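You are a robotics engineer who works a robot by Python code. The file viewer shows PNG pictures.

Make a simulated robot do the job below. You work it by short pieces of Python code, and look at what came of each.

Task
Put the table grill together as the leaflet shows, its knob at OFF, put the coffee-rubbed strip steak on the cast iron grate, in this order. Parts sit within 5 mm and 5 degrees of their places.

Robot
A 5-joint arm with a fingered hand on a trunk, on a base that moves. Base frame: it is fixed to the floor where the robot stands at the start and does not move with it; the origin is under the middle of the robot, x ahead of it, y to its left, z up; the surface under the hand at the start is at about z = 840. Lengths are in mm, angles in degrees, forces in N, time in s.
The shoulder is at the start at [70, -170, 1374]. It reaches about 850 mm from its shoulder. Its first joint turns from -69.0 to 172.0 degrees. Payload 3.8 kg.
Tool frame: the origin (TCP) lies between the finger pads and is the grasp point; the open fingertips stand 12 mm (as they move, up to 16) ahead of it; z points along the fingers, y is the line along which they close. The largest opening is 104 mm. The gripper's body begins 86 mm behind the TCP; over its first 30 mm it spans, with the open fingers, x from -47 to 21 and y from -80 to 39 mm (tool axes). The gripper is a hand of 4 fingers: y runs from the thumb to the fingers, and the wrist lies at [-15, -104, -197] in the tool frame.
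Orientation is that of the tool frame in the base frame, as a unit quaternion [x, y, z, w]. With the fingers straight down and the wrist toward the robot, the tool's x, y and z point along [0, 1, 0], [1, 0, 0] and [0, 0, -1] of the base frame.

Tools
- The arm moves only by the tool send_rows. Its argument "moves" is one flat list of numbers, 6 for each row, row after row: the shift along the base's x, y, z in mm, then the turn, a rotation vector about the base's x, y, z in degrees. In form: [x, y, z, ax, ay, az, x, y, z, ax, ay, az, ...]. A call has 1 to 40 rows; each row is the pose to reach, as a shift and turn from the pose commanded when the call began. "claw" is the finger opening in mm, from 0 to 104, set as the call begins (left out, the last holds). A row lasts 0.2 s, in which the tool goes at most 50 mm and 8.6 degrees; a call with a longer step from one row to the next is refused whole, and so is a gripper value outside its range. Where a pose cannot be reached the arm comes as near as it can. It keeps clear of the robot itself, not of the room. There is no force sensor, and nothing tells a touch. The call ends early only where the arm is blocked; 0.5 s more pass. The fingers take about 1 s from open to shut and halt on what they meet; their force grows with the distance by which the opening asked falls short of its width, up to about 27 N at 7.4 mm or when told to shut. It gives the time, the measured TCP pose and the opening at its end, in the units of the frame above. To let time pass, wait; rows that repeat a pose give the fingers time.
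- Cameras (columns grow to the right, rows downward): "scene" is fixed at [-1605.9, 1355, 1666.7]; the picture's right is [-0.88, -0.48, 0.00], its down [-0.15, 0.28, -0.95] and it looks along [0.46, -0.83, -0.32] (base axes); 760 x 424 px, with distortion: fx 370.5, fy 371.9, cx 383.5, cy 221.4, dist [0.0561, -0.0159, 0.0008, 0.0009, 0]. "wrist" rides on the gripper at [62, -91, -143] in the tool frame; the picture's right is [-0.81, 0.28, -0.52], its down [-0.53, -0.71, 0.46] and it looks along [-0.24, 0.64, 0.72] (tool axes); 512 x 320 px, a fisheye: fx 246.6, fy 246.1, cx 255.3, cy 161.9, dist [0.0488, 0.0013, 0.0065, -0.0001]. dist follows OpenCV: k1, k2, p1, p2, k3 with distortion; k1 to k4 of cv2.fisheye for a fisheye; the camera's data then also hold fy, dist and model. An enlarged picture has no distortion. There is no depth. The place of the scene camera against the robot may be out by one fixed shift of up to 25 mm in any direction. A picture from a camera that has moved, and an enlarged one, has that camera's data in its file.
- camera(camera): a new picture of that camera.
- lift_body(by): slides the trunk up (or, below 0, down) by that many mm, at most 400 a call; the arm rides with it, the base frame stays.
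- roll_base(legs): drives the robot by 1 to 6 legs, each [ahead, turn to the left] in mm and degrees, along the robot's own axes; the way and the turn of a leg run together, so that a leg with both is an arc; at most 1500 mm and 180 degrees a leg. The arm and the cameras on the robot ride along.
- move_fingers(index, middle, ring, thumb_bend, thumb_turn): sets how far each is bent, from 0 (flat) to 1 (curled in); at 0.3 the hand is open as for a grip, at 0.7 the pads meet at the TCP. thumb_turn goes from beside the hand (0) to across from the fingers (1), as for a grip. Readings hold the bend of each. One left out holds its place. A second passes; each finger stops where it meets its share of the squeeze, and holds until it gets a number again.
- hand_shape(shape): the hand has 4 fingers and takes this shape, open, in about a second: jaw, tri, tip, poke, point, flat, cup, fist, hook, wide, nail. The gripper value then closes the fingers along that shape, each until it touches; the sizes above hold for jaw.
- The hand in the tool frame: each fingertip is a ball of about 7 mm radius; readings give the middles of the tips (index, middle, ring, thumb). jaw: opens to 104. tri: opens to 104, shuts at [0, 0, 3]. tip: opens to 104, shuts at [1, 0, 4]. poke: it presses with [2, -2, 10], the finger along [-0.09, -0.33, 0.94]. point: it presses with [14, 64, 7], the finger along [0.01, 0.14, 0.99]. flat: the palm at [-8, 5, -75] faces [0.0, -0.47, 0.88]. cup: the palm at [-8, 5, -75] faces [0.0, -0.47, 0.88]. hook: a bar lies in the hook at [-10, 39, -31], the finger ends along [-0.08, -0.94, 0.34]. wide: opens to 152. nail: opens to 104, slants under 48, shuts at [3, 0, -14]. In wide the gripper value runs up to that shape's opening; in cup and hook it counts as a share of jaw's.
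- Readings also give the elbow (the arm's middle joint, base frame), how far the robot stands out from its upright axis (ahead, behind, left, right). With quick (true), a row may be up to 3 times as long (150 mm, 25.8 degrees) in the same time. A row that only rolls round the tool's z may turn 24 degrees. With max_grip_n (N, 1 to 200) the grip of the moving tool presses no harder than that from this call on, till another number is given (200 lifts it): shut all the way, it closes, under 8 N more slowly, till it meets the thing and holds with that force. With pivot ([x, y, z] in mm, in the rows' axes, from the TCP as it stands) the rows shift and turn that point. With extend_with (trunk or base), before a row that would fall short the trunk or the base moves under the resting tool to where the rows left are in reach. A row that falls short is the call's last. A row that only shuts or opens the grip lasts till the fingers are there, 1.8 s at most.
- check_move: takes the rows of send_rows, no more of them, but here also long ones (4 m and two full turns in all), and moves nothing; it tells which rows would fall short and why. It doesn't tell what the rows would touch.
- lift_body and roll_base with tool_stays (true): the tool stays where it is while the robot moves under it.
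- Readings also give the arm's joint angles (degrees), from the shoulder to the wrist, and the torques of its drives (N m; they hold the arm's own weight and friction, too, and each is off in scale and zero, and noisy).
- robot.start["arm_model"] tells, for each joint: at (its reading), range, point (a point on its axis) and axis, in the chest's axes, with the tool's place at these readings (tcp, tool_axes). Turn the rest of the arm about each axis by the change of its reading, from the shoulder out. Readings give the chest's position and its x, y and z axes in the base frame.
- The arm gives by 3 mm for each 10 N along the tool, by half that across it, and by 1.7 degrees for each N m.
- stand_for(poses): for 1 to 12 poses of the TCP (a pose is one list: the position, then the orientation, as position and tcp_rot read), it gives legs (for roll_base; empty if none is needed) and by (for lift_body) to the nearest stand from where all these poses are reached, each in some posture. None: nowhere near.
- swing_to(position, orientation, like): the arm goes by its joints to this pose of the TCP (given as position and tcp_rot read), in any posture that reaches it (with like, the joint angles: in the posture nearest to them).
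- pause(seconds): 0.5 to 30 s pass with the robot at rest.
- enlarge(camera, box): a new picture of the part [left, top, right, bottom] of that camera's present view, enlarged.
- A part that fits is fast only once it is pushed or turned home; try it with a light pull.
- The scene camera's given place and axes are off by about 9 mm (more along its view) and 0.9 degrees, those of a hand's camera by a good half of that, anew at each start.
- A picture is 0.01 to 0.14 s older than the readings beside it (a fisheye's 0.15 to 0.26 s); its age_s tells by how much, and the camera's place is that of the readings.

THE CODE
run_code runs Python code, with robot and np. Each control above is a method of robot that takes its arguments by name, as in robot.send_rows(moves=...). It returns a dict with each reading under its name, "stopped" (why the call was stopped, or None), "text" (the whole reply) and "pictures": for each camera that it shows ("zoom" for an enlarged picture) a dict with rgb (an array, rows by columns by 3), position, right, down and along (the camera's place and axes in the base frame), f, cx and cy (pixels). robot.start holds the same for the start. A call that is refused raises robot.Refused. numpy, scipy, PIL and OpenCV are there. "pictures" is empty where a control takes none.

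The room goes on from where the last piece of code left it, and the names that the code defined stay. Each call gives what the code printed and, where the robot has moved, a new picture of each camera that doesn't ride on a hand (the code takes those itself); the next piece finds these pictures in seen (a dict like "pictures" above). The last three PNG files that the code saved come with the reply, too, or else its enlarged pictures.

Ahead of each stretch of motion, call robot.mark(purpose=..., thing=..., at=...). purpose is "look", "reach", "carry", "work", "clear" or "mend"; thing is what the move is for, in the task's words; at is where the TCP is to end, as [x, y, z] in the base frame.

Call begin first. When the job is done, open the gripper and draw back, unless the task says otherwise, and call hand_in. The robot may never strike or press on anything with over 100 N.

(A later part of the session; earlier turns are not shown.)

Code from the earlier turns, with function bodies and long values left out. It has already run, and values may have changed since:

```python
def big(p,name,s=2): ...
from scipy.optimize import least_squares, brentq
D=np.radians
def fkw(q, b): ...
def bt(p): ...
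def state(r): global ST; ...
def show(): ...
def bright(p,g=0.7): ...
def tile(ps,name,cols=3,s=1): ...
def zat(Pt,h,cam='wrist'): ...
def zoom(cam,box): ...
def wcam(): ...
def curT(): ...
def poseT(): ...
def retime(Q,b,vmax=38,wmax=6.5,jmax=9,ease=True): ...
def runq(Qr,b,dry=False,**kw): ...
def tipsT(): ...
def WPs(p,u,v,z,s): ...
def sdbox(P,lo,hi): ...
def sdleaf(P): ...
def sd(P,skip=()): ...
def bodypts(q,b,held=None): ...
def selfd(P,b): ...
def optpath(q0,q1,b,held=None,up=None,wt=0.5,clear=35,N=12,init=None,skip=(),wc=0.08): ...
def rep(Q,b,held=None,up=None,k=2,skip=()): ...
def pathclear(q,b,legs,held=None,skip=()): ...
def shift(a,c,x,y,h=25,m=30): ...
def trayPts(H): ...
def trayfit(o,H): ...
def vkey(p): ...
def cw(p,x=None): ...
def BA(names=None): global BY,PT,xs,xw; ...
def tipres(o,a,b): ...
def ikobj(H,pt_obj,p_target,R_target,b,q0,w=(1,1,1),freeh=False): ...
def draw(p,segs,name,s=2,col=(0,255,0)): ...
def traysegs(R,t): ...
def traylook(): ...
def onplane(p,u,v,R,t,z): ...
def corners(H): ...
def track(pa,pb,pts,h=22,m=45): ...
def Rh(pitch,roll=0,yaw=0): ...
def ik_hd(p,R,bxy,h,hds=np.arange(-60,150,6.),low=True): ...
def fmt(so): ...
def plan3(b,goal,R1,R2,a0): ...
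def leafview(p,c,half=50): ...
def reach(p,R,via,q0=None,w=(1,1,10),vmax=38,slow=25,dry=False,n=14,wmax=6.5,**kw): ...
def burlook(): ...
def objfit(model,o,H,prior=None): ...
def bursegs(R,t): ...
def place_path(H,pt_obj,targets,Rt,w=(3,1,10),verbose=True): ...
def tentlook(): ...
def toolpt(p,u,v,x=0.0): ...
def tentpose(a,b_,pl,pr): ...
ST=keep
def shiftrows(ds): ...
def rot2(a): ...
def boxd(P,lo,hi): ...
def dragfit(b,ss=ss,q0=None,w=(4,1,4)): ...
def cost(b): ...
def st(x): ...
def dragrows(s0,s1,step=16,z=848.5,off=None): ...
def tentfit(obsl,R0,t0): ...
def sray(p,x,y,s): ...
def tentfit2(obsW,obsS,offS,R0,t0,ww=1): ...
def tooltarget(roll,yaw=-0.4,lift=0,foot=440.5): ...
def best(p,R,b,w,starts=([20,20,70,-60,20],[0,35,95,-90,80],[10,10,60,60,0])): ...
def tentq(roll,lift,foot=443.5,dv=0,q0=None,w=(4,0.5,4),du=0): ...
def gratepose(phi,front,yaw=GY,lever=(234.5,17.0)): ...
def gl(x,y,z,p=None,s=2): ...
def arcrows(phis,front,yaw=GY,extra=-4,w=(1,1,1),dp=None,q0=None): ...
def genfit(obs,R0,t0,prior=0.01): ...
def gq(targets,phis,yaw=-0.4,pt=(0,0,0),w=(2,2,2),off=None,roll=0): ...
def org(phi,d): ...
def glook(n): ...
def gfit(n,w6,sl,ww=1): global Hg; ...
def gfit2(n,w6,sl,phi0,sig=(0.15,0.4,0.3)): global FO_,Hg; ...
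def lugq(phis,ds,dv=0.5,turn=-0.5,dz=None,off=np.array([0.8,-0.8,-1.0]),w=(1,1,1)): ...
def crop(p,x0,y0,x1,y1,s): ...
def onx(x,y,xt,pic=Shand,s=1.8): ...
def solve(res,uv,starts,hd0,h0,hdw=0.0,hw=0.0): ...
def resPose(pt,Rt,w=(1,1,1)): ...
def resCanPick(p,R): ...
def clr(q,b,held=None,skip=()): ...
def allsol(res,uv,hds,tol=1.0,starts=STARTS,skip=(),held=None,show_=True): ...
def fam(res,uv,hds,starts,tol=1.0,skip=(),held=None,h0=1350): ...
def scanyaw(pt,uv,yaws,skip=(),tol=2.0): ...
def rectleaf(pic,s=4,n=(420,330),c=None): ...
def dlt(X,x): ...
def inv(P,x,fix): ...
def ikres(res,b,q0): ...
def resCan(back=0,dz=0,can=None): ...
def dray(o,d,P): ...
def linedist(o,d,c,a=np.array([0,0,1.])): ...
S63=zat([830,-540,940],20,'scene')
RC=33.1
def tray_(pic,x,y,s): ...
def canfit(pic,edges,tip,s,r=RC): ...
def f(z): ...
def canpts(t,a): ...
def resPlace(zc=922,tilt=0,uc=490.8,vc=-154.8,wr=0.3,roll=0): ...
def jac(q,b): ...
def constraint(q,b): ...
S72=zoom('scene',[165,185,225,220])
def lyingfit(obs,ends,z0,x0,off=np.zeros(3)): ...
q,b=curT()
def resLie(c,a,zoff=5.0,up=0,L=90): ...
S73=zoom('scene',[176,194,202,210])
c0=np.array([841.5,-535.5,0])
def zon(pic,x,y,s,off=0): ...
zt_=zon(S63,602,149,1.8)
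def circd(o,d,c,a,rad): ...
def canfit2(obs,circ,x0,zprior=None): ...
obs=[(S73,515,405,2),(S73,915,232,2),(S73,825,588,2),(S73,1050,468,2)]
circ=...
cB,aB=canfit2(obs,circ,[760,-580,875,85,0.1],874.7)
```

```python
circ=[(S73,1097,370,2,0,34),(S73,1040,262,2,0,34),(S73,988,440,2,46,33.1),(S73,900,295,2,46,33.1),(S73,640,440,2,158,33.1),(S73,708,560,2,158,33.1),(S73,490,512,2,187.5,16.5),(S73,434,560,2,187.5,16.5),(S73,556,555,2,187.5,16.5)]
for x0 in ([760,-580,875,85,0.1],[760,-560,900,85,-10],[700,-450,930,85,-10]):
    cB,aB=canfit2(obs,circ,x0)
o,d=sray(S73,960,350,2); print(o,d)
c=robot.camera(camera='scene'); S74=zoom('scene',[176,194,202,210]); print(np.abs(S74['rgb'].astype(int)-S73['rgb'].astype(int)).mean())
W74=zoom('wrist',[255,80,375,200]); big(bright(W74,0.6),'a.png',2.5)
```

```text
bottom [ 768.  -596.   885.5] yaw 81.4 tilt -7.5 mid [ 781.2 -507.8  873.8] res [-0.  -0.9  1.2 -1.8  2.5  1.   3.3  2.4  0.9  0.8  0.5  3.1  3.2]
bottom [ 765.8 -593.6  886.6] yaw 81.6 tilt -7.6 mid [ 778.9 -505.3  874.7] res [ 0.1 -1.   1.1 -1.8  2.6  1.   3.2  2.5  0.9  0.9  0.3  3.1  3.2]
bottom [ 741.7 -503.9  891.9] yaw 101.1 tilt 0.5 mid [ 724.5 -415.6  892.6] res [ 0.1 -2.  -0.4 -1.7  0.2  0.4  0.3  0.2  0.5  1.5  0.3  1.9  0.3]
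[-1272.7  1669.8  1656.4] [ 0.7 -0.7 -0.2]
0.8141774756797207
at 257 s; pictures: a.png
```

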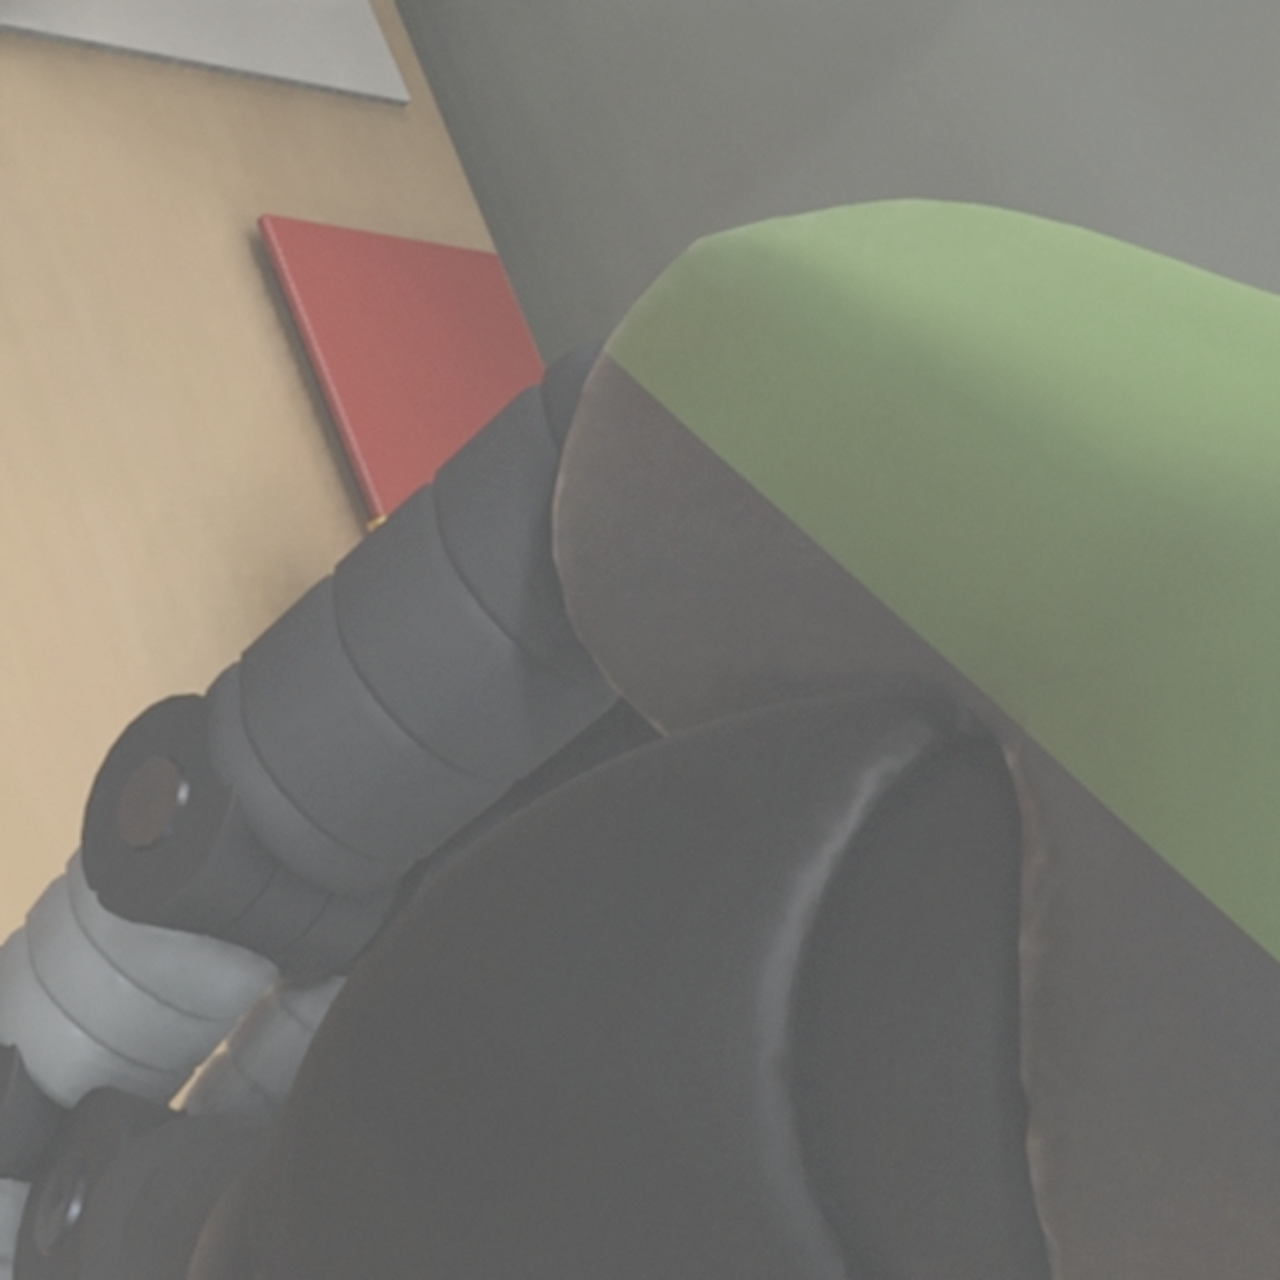

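```python
cB,aB=canfit2(obs,circ,[789,-552,875,101,0.1],874.7)
q,b=curT()
for hd in (18.14,24):
    for h in (1300,1350,1380,1410,1440,1480):
        bb=[b[0],b[1],hd,h]; qq,e=ikres(resLie(cB,aB),bb,[40,20,40,-40,20]); p_,R_=fkw(qq,bb)[:2]; print(hd,h,np.round(qq),'e %.1f'%e,'roll %.1f'%np.degrees(np.arcsin(R_[2,1])),'xerr',np.round((R_[:,0]-aB)*57.3,1))
```

```text
bottom [ 787.8 -555.3  874.5] yaw 99.9 tilt 0.0 mid [ 772.3 -466.6  874.6] res [ 0.7 -1.3  0.5 -1.   0.4  0.3  0.2  0.2  0.3  1.   0.2  1.1  0.2 -0.2  0. ]
18.14 1300 [ 69.  21.   3. -58.  -9.] e 10.5 roll -23.4 xerr [ 2.2 -0.5 -9.7]
18.14 1350 [ 63.  20.   3. -48.  -7.] e 11.8 roll -18.2 xerr [  3.4  -0.6 -11. ]
18.14 1380 [ 60.  19.   3. -41.  -5.] e 12.5 roll -14.1 xerr [  4.4  -0.6 -11.4]
18.14 1410 [20. 22. 36. 20. 20.] e 7.3 roll 41.5 xerr [ 3.6  0.5 -0.9]
18.14 1440 [26. 20. 24. 21. 17.] e 8.2 roll 36.5 xerr [ 5.7  0.7 -2.1]
18.14 1480 [36. 18. 11.  6.  9.] e 13.3 roll 18.8 xerr [ 8.3  0.4 -6.7]
24 1300 [ 68.  27.   3. -61.  -9.] e 12.3 roll -26.8 xerr [  1.9  -0.9 -11.4]
24 1350 [ 62.  25.   3. -52.  -6.] e 13.9 roll -21.7 xerr [  3.2  -1.  -13. ]
24 1380 [ 59.  25.   3. -45.  -3.] e 14.6 roll -17.8 xerr [  4.3  -1.1 -13.6]
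24 1410 [13. 29. 45. 12. 29.] e 5.7 roll 36.3 xerr [ 1.6  0.3 -0.6]
24 1440 [20. 26. 29. 21. 24.] e 6.2 roll 36.0 xerr [ 2.7  0.4 -1. ]
24 1480 [30. 23. 14. 13. 18.] e 9.8 roll 23.7 xerr [ 7.1  0.6 -4.8]
at 257 s; pictures: none, as the robot has not moved
```

```python
def resLie(c,a,zoff=5.0,up=0,L=90,wroll=0.15,wp=1.0,roll=0,pitch=0):
    n=np.cross([0,0,1.],a)
    return lambda p,R: np.r_[p+R@np.array([0,0,zoff])-(c+a*L+[0,0,up]),(R[:,1]@a)*57.3*2,(np.degrees(np.arcsin(R[2,0]))-pitch)*wp,(np.degrees(np.arcsin(R[2,1]))-roll)*wroll,(R[2,2]>0)*100,(R[:,0]@a<0)*100]
for hd in (10,18,30,40,50,58,64,72,80):
    S=solve(resLie(cB,aB,wp=0.3),b[:2],[[40,20,40,-40,20],[-63,79,57,-3,139],[-30,70,70,-10,120],[10,40,60,0,60],[50,10,20,-10,-10]],hd,1330,hdw=5)
    seen_=[]
    for o in S:
        if o[0]<6 and not any(np.abs(o[1]-s).max()<8 for s in seen_):
            seen_.append(o[1]); R_=o[4]; print(hd,'e %.1f'%o[0],np.round(o[1]),'h %.0f'%o[2][3],'roll %.0f pitch %.0f'%(np.degrees(np.arcsin(R_[2,1])),np.degrees(np.arcsin(R_[2,0]))),'clr',np.round(clr(o[1],o[2])),'E',np.round(fkw(o[1],o[2])[2]))
```

```text
10 e 3.9 [ 61.  12.   5. -38. -14.] h 1368 roll -11 pitch -12 clr [ -5. 210.] E [ 455. -436. 1232.]
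18 e 4.5 [34. 18. 21. -5.  2.] h 1466 roll 15 pitch -13 clr [ 10. 160.] E [ 393. -442. 1216.]
30 e 0.1 [-63. 125.  79.  -3. 142.] h 1234 roll 0 pitch 0 clr [  2. 305.] E [ 492. -524. 1297.]
30 e 4.0 [13. 31. 41. -3. 27.] h 1454 roll 22 pitch -8 clr [ 14. 187.] E [ 361. -482. 1178.]
40 e 0.0 [-63. 109.  76.  -5. 135.] h 1278 roll 0 pitch 0 clr [  2. 334.] E [ 499. -526. 1302.]
50 e 0.0 [-61.  92.  71.  -3. 126.] h 1320 roll 0 pitch 0 clr [  2. 351.] E [ 496. -520. 1300.]
58 e 0.0 [-58.  79.  63.  -0. 120.] h 1354 roll -0 pitch 0 clr [  2. 326.] E [ 488. -506. 1295.]
64 e 0.0 [-55.  70.  55.   4. 115.] h 1379 roll -0 pitch -0 clr [  2. 305.] E [ 481. -487. 1288.]
64 e 5.6 [ 95.  84.   5. -97. -27.] h 1067 roll -36 pitch 5 clr [-13. 349.] E [ 545. -398. 1100.]
72 e 0.0 [-49.  60.  39.  13. 110.] h 1408 roll 0 pitch -0 clr [  2. 275.] E [ 473. -447. 1274.]
80 e 0.0 [-44.  52.  19.  25. 108.] h 1415 roll -0 pitch -0 clr [  2. 250.] E [ 468. -394. 1245.]
at 257 s; pictures: none, as the robot has not moved
```

```python
robot.mark(purpose="mend",thing="gas cartridge",at=bt([772,-467,880]).tolist())
q,b=curT(); pathclear(q,b,[[0,64-b[2]]])
r=state(robot.roll_base(legs=[[0,float(64-b[2])]])); show()
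W75=wcam(); big(bright(W75,0.7),'w.png',2)
W75b=zat([490,-155,910],95); big(bright(W75b,0.6),'a.png',2.5)
S75=zat([470,-155,980],22,'scene'); big(bright(S75,0.6),'s.png',1.8)
```

```text
leg clear 48 arm clear 68 at step 9 end [  44.9 -266.4   64. ] base u range 45 45
t 259.3 stopped None | tcp(table) [ 497.2 -154.8 1017.3] w 0.0 | base(table) [  44.9 -266.8 1480.2] hd 64.07 | q [-54.7  77.3 120.  -21.9  51.2] | model err [ 1.  -0.1  0.5] [ 0.  -0.1 -0. ]
at 259 s; pictures: scene, w.png, a.png, s.png
```

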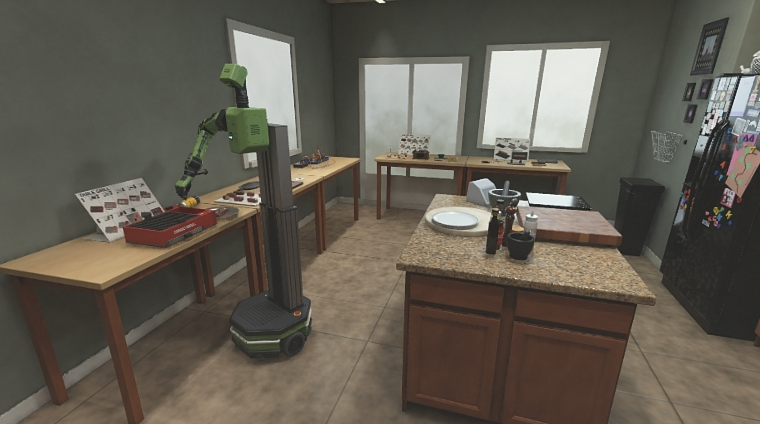

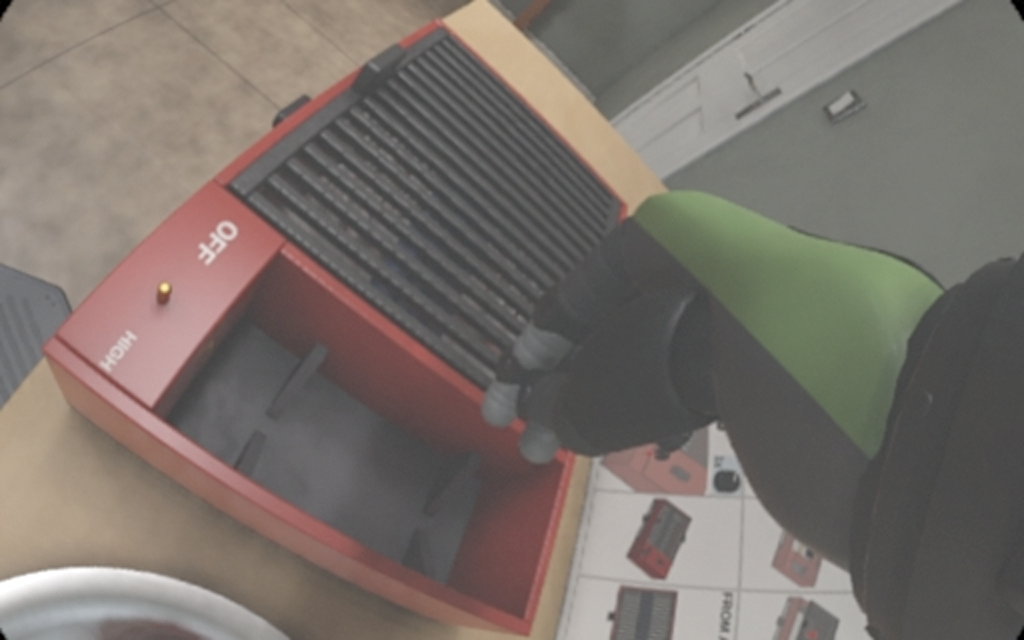

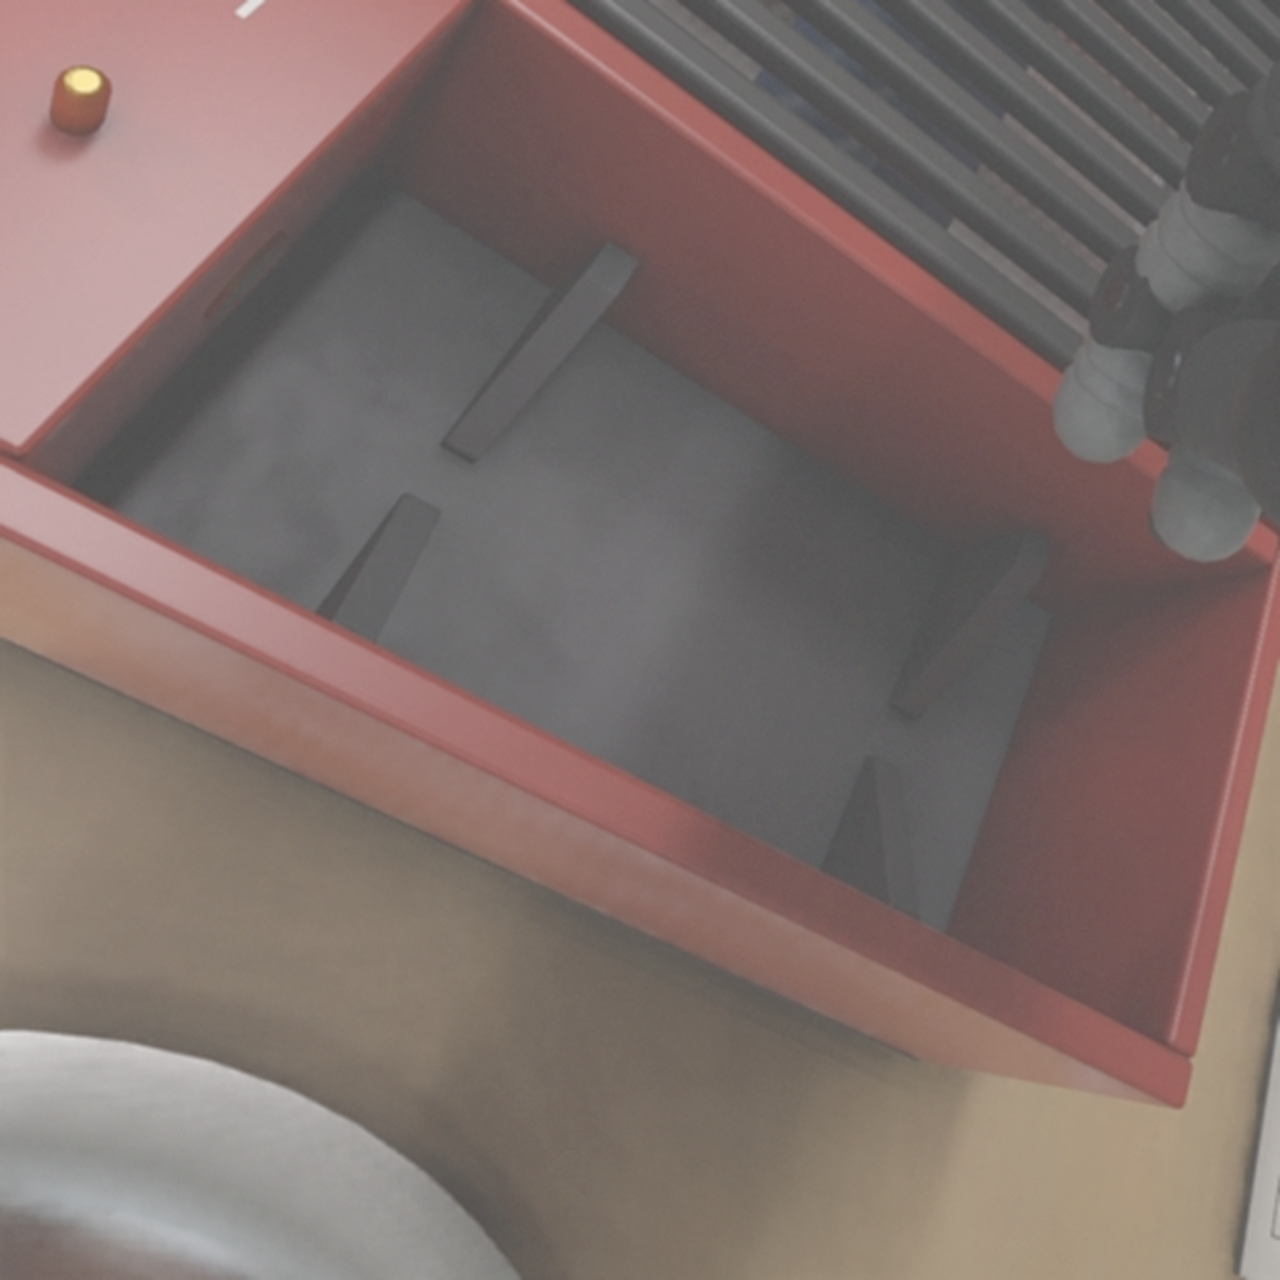

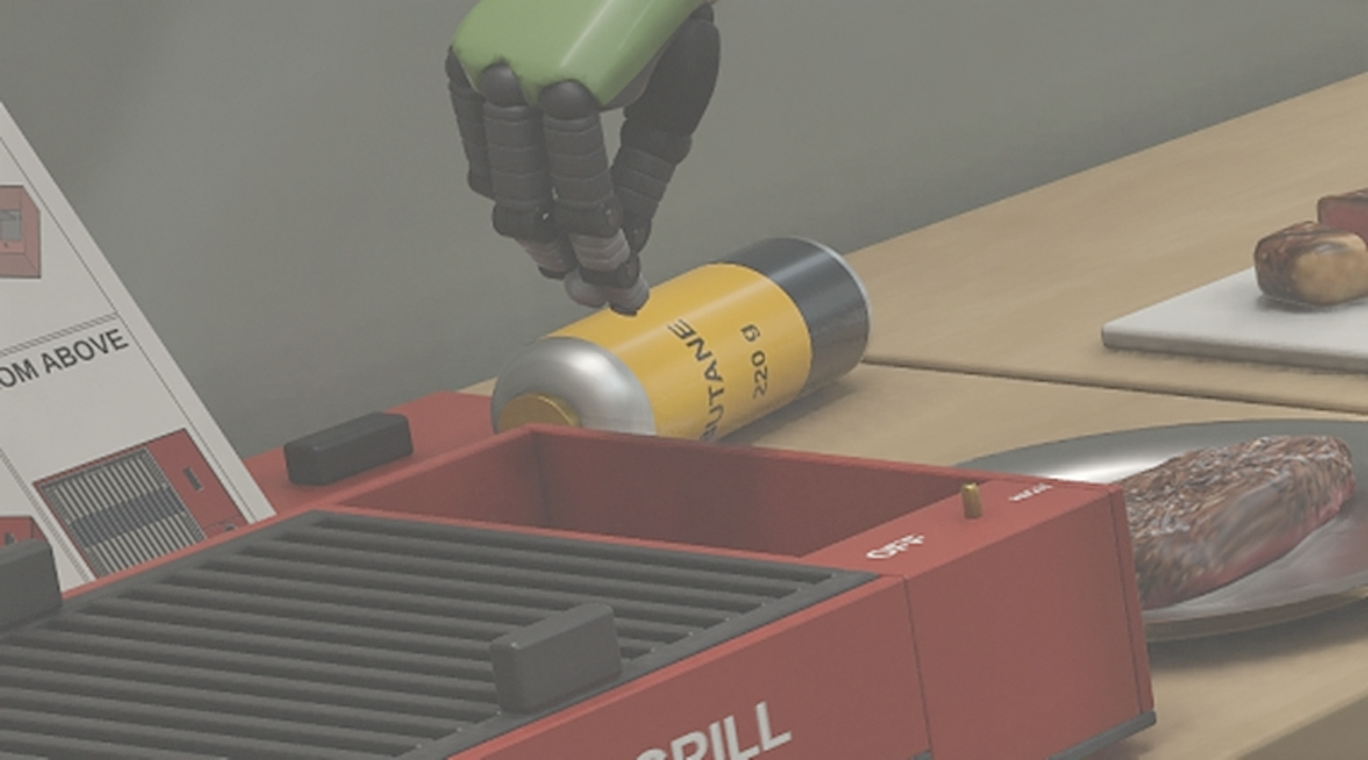

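```python
Z1=zoom('wrist',[60,125,104,169]); Z2=zoom('wrist',[70,110,170,210]); Z3=zoom('wrist',[205,215,305,315]); Z4=zoom('wrist',[15,155,115,255])
tile([bright(Z1,0.7),bright(Z2,0.5),bright(Z3,0.5),bright(Z4,0.6)],'g.png',2,1.5)
Z5=zoom('wrist',[290,275,350,320]); big(bright(Z5,0.8),'a.png',2.5)
for n,x,y,z in [('FR in',20,452,940.4),('BR in',1172,1043,940.4),('BL in',1272,568,940.4),('BR out',1184,1107,940.4),('left wall in',700,135,940.4),('left wall in',1040,392,940.4),('right in',600,752,940.4),('right out',560,812,940.4),('front in',250,215,940.4),('spindle top',82,82,954),('spindle base',78,108,940.4)]:
    print(n,WPs(W75b,x,y,z,2.5))
def onplane(pic,x,y,s,ax,val): o,d=sray(pic,x,y,s); return o+d*(val-o[ax])/d[ax]
```

```text
FR in [ 388.6 -205.   940.4]
BR in [ 592.5 -206.1  940.4]
BL in [ 591.4 -111.5  940.4]
BR out [ 598.4 -214.3  940.4]
left wall in [ 433.  -108.5  940.4]
left wall in [ 518.9 -110.   940.4]
right in [ 472.1 -205.7  940.4]
right out [ 471.1 -214.7  940.4]
front in [ 388.4 -164.9  940.4]
spindle top [ 364.9 -166.9  954. ]
spindle base [ 363.8 -164.7  940.4]
at 259 s; pictures: g.png, a.png
```

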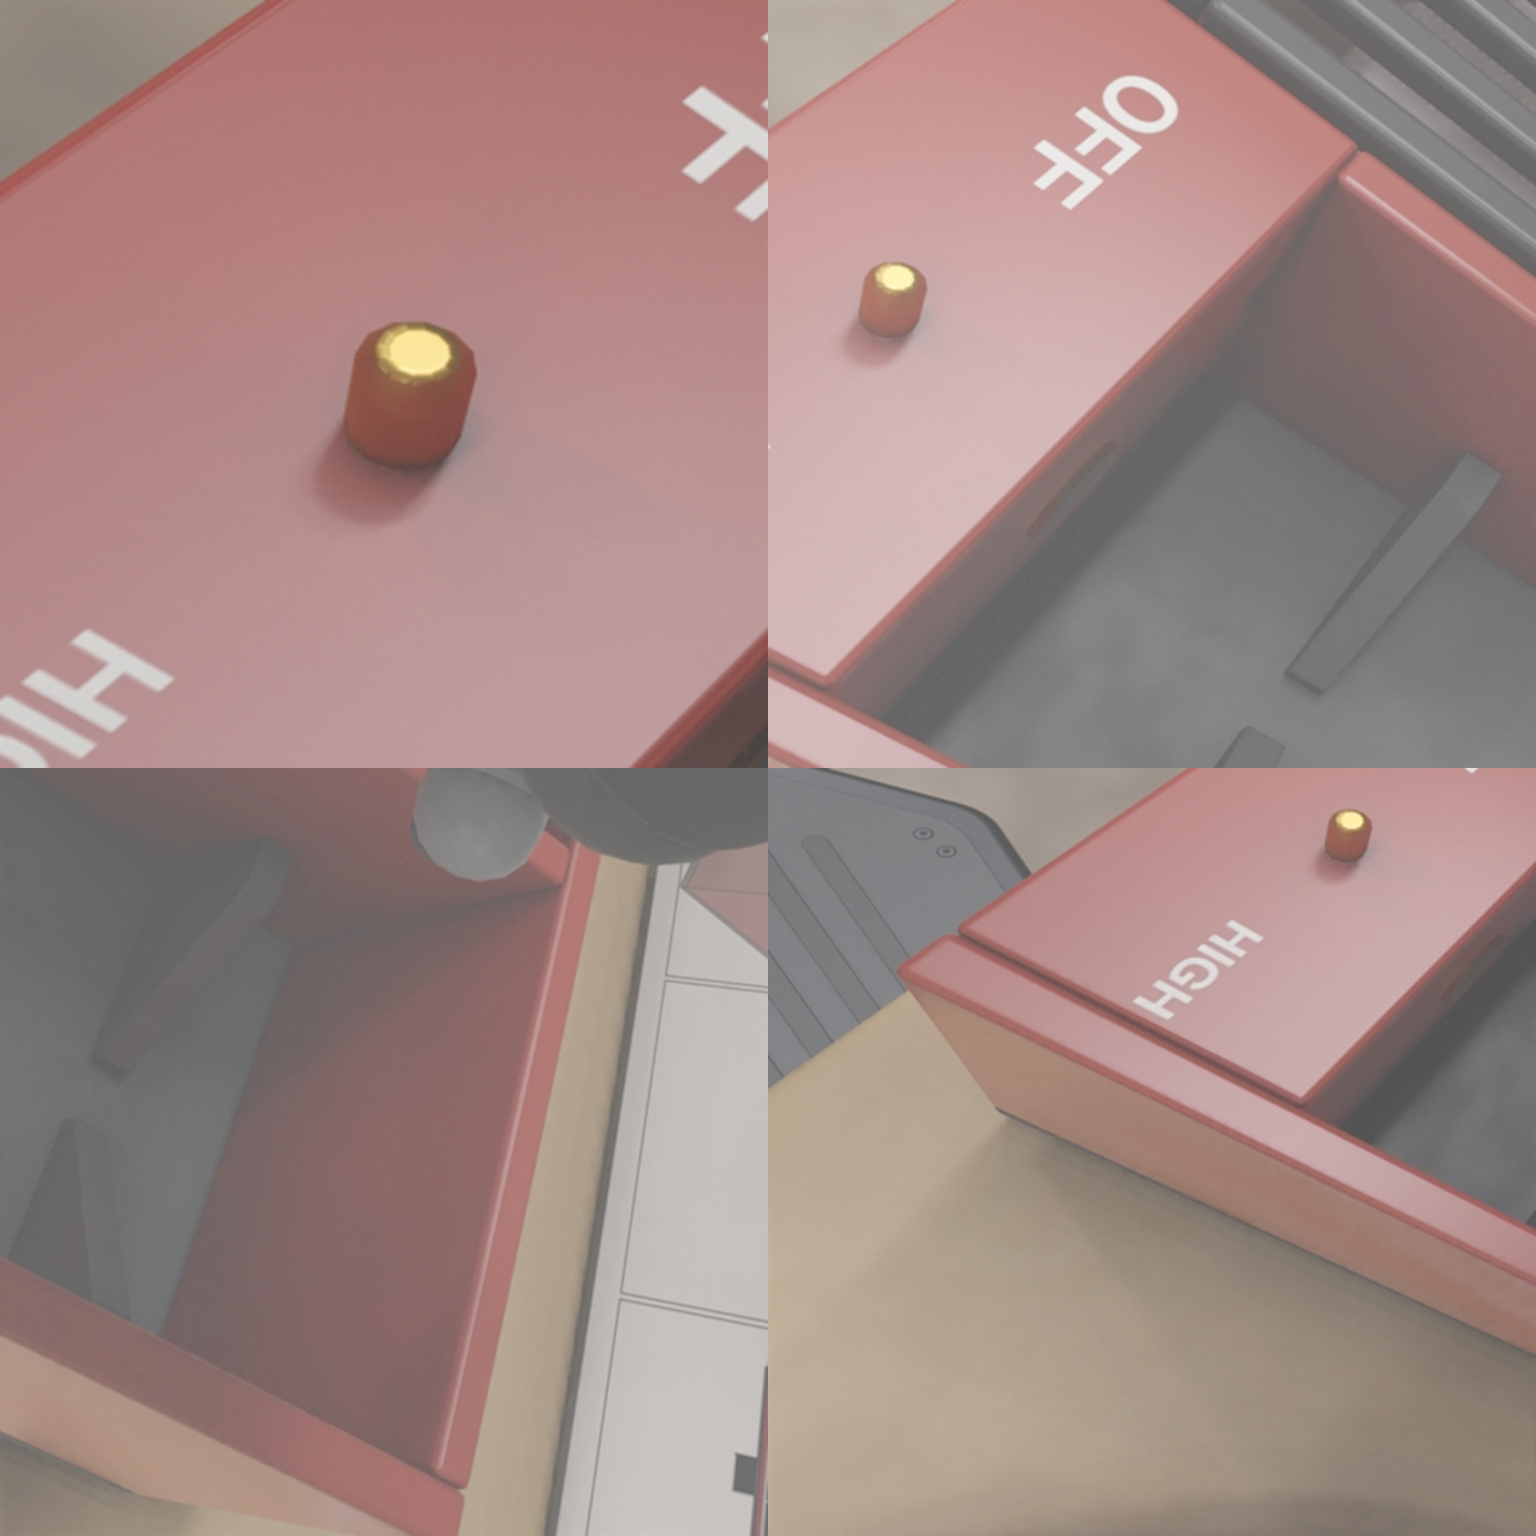

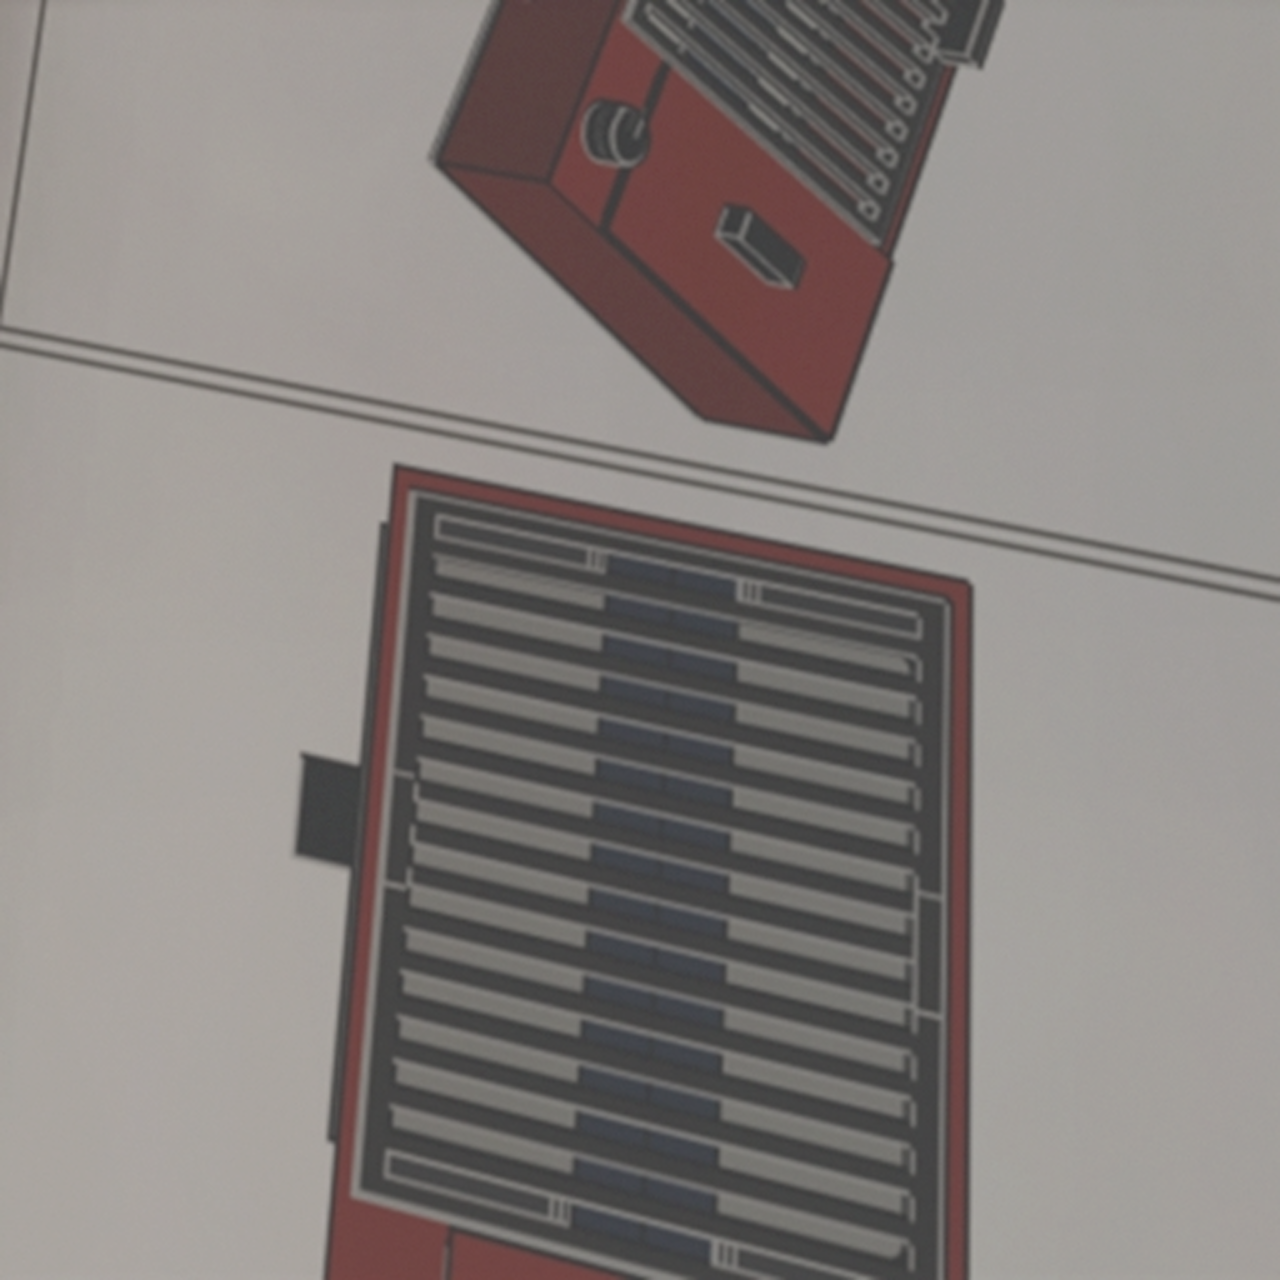

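```python
print('port',onplane(Z2,305,490,1.5,1,-157.3),onplane(Z2,305,490,1.5,0,389.5),onplane(Z2,262,535,1.5,0,389.5),onplane(Z2,346,444,1.5,0,389.5))
for n,x,y in [('cr top wall',610,244),('cr top wall2',638,262),('floor FL',403,193),('rear top',1030,535),('floor BL',1052,612)]: print(n,onplane(W75b,x,y,2.5,1,-108.8))
for n,x,y in [('tipL',458,452),('tipR',424,503),('rtipL',905,712),('rtipR',884,763)]: print(n,[WPs(W75b,x,y,z,2.5) for z in (852,856)])
print('shoulder of cradle',[WPs(W75b,601,287,z,2.5) for z in (880,885,890)])
q,b=curT()
o=solve(resLie(cB,aB,wp=1,wroll=1),b[:2],[[-55,70,55,4,115]],b[2],1380,hdw=30)[0]; print(o[0],o[1],o[2]); qL=o[1]; hL=o[2][3]
Qo=optpath(q,qL,b,clear=60); Q=retime(Qo,b,vmax=42,wmax=7.5,jmax=12); rep(Q,b,k=3)
```

```text
port [ 390.3 -157.3  897.2] [ 389.5 -153.7  887. ] [ 389.5 -163.4  887.9] [ 389.5 -145.   890.3]
cr top wall [ 436.9 -108.8  886.9]
cr top wall2 [ 443.8 -108.8  887.2]
floor FL [ 398.3 -108.8  853.1]
rear top [ 560.9 -108.8  883.7]
floor BL [ 593.  -108.8  853.7]
tipL [array([ 440.1, -150.4,  852. ]), array([ 439.7, -151.6,  856. ])]
tipR [array([ 440.5, -162.5,  852. ]), array([ 440.1, -163.7,  856. ])]
rtipL [array([ 562.6, -150.8,  852. ]), array([ 560.6, -152.1,  856. ])]
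rtipR [array([ 562.4, -163.5,  852. ]), array([ 560.3, -164.6,  856. ])]
shoulder of cradle [array([ 441.3, -114.8,  880. ]), array([ 440.7, -117.2,  885. ]), array([ 440.1, -119.7,  890. ])]
1.1472603748899113e-13 [-54.5  70.1  54.6   4.2 114.9] [np.float64(44.92434424417555), np.float64(-266.84499863072347), np.float64(64.0740924189155), np.float64(1379.3916779116917)]
[-54, 78, 117, -21, 54] [519, -157, 1015] clr 64(0) self 211 tilt 10
[-54, 83, 101, -16, 70] [634, -196, 1003] clr 58(1) self 301 tilt 12
[-57, 78, 85, -9, 86] [680, -295, 970] clr 57(4) self 324 tilt 9
[-57, 73, 69, -1, 102] [733, -389, 967] clr 90(2) self 312 tilt 5
[-55, 70, 55, 4, 115] [772, -467, 980] clr 91(4) self 304 tilt 0
at 259 s; pictures: none, as the robot has not moved
```

```python
ok=runq(np.vstack([Q,Q[-1]]),b,claw=88); print(ST['fingertips'],ST['bend'])
W76=wcam(); big(bright(W76,0.7),'w.png',2)
W76k=zat(cB+aB*110,85); big(bright(W76k,0.7),'a.png',2.5)
S76=zat([772,-467,930],20,'scene'); big(bright(S76,0.6),'s.png',1.8)
```

```text
t 262.4 stopped None | tcp(table) [ 772.8 -465.8  979.2] w 88.1 | base(table) [  44.4 -266.4 1478.7] hd 64.04 | q [-54.6  70.3  54.5   4.5 115.1] | model err [-0.4  0.   0.7] [-0.  -0.1  0. ]
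[[8.5, 50.9, 4.4], [-8.8, 50.9, 4.5], [-23.8, -6.6, -55.3], [0.2, -52.2, 3.2]] [0.36, 0.36, 0.95, 0.37, 0.98]
at 262 s; pictures: scene, w.png, a.png, s.png
```

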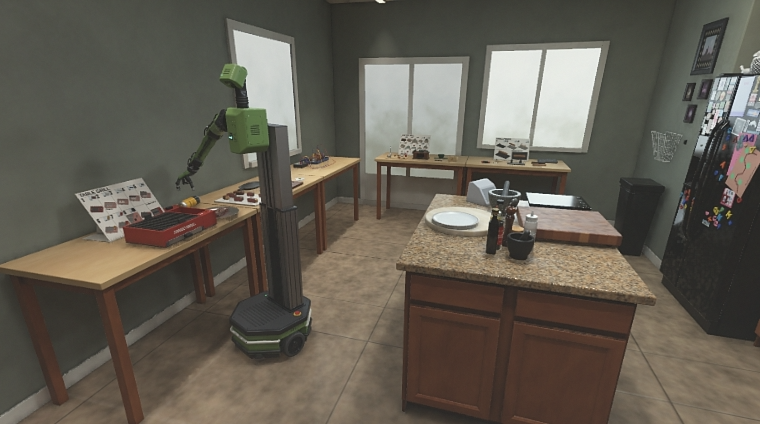

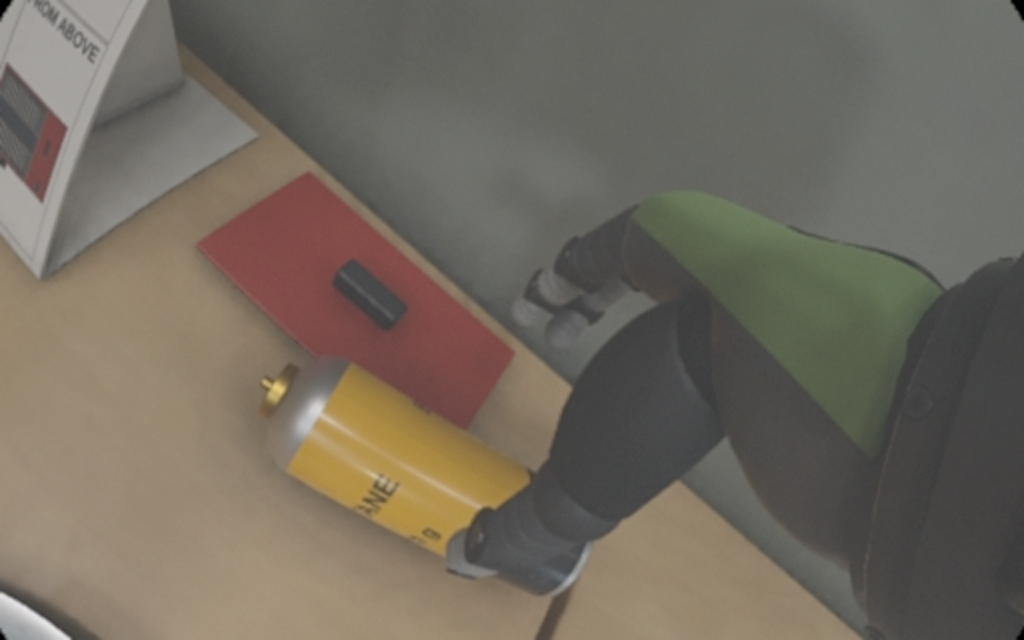

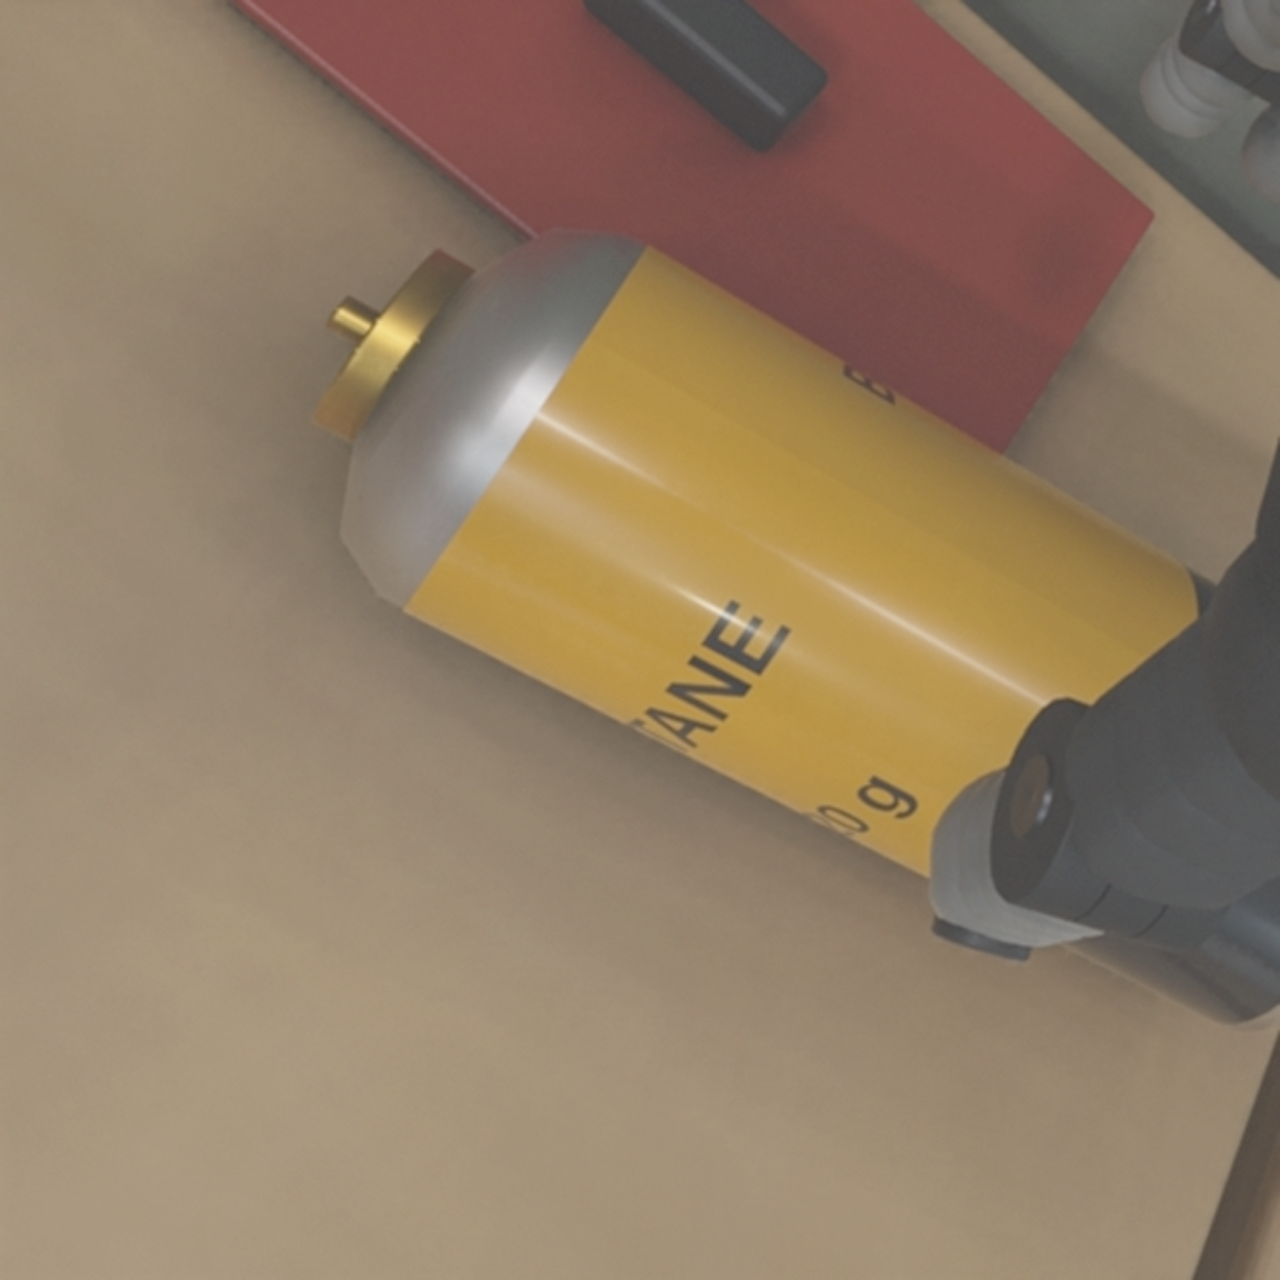

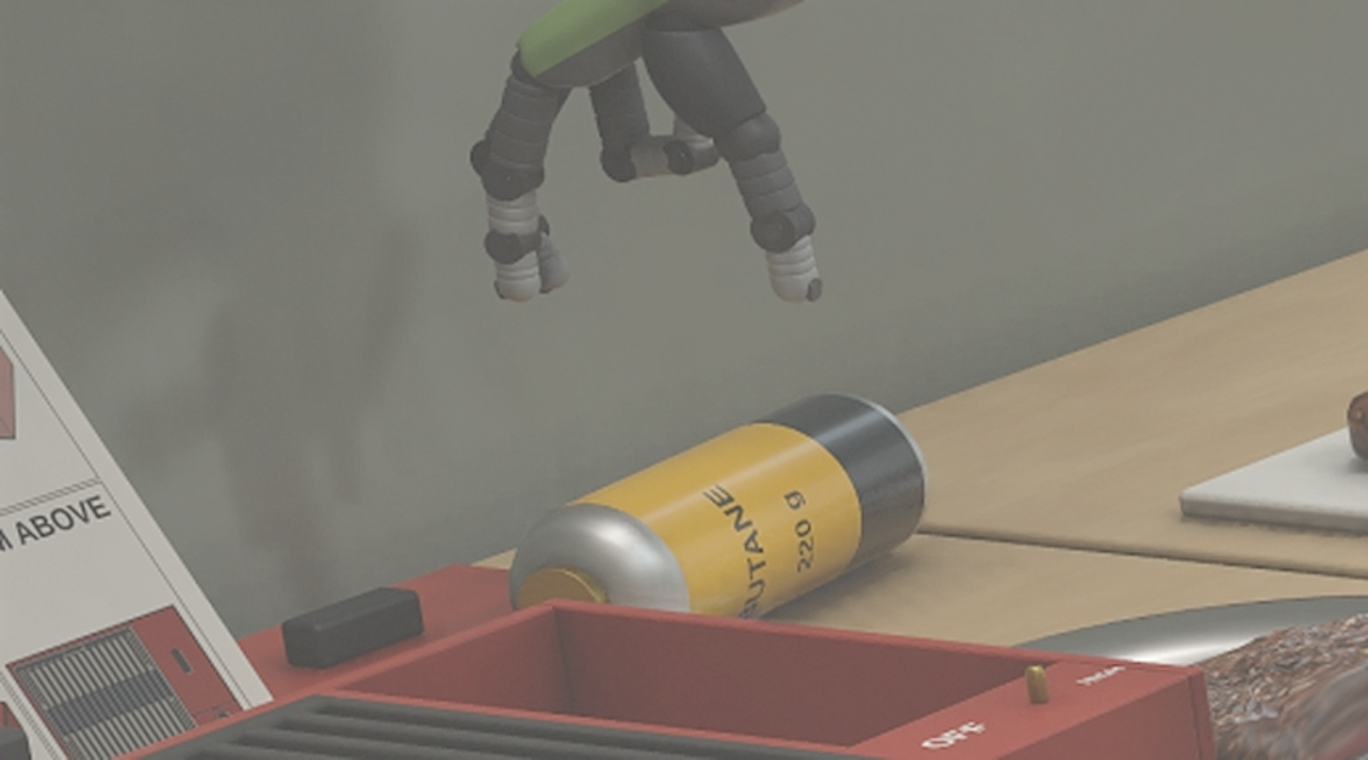

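```python
t,a=canfit(W76k,[(648,246),(1187,566),(405,611),(929,877)],(337,308),2.5)
p,R=poseT(); print('tip',p+R@t,'axis',np.round(R@a,3),'yaw %.1f'%np.degrees(np.arctan2(*(R@a)[1::-1])),'mid',p+R@(t-a*105))
T=tipsT(); so=np.mean([dray(*sray(S76,x,y,1.8),T[i]) for i,(x,y) in zip((0,3),[(517,282),(795,281)])],0); print('scene off',so)
def onx(x,y,xt,pic=S76,s=1.8):
    o,d=sray(pic,x,y,s); o=R.T@(o+so-p); d=R.T@d; t=(xt-o[0])/d[0]; return o+t*d
for n,x,y,xt in [('iDIP',510,243,9),('iPIP',507,170,9),('iMCP',538,68,10),('tIP',783,228,1),('tMCP',748,135,2)]: print(n,np.round(onx(x,y,xt),1))
W76c=zoom('wrist',[90,70,270,230]); big(bright(W76c,0.6),'a.png',2.5)
W76l=zoom('wrist',[0,20,60,110]); big(bright(W76l,0.7),'b.png',2.5)
```

```text
tip [ 90.7 -15.9  58.5] axis tilt z 76.8 y -13.1 axis at x=0 [   0.  1258.2 5520. ] res [-4.3  5.9  0.1 -3.9  1.2 -1.1  0.3]
tip [ 741.3 -379.   921. ] axis [-0.2 -0.   1. ] yaw -173.3 mid [ 764.8 -376.3  818.7]
scene off [-1.6 -1.2 -0.9]
iDIP [  9.   51.6 -10.5]
iPIP [  9.   47.8 -38.6]
iMCP [ 10.   27.9 -78.1]
tIP [  1.  -52.3 -17.6]
tMCP [  2.  -45.  -53.1]
at 262 s; pictures: a.png, b.png
```

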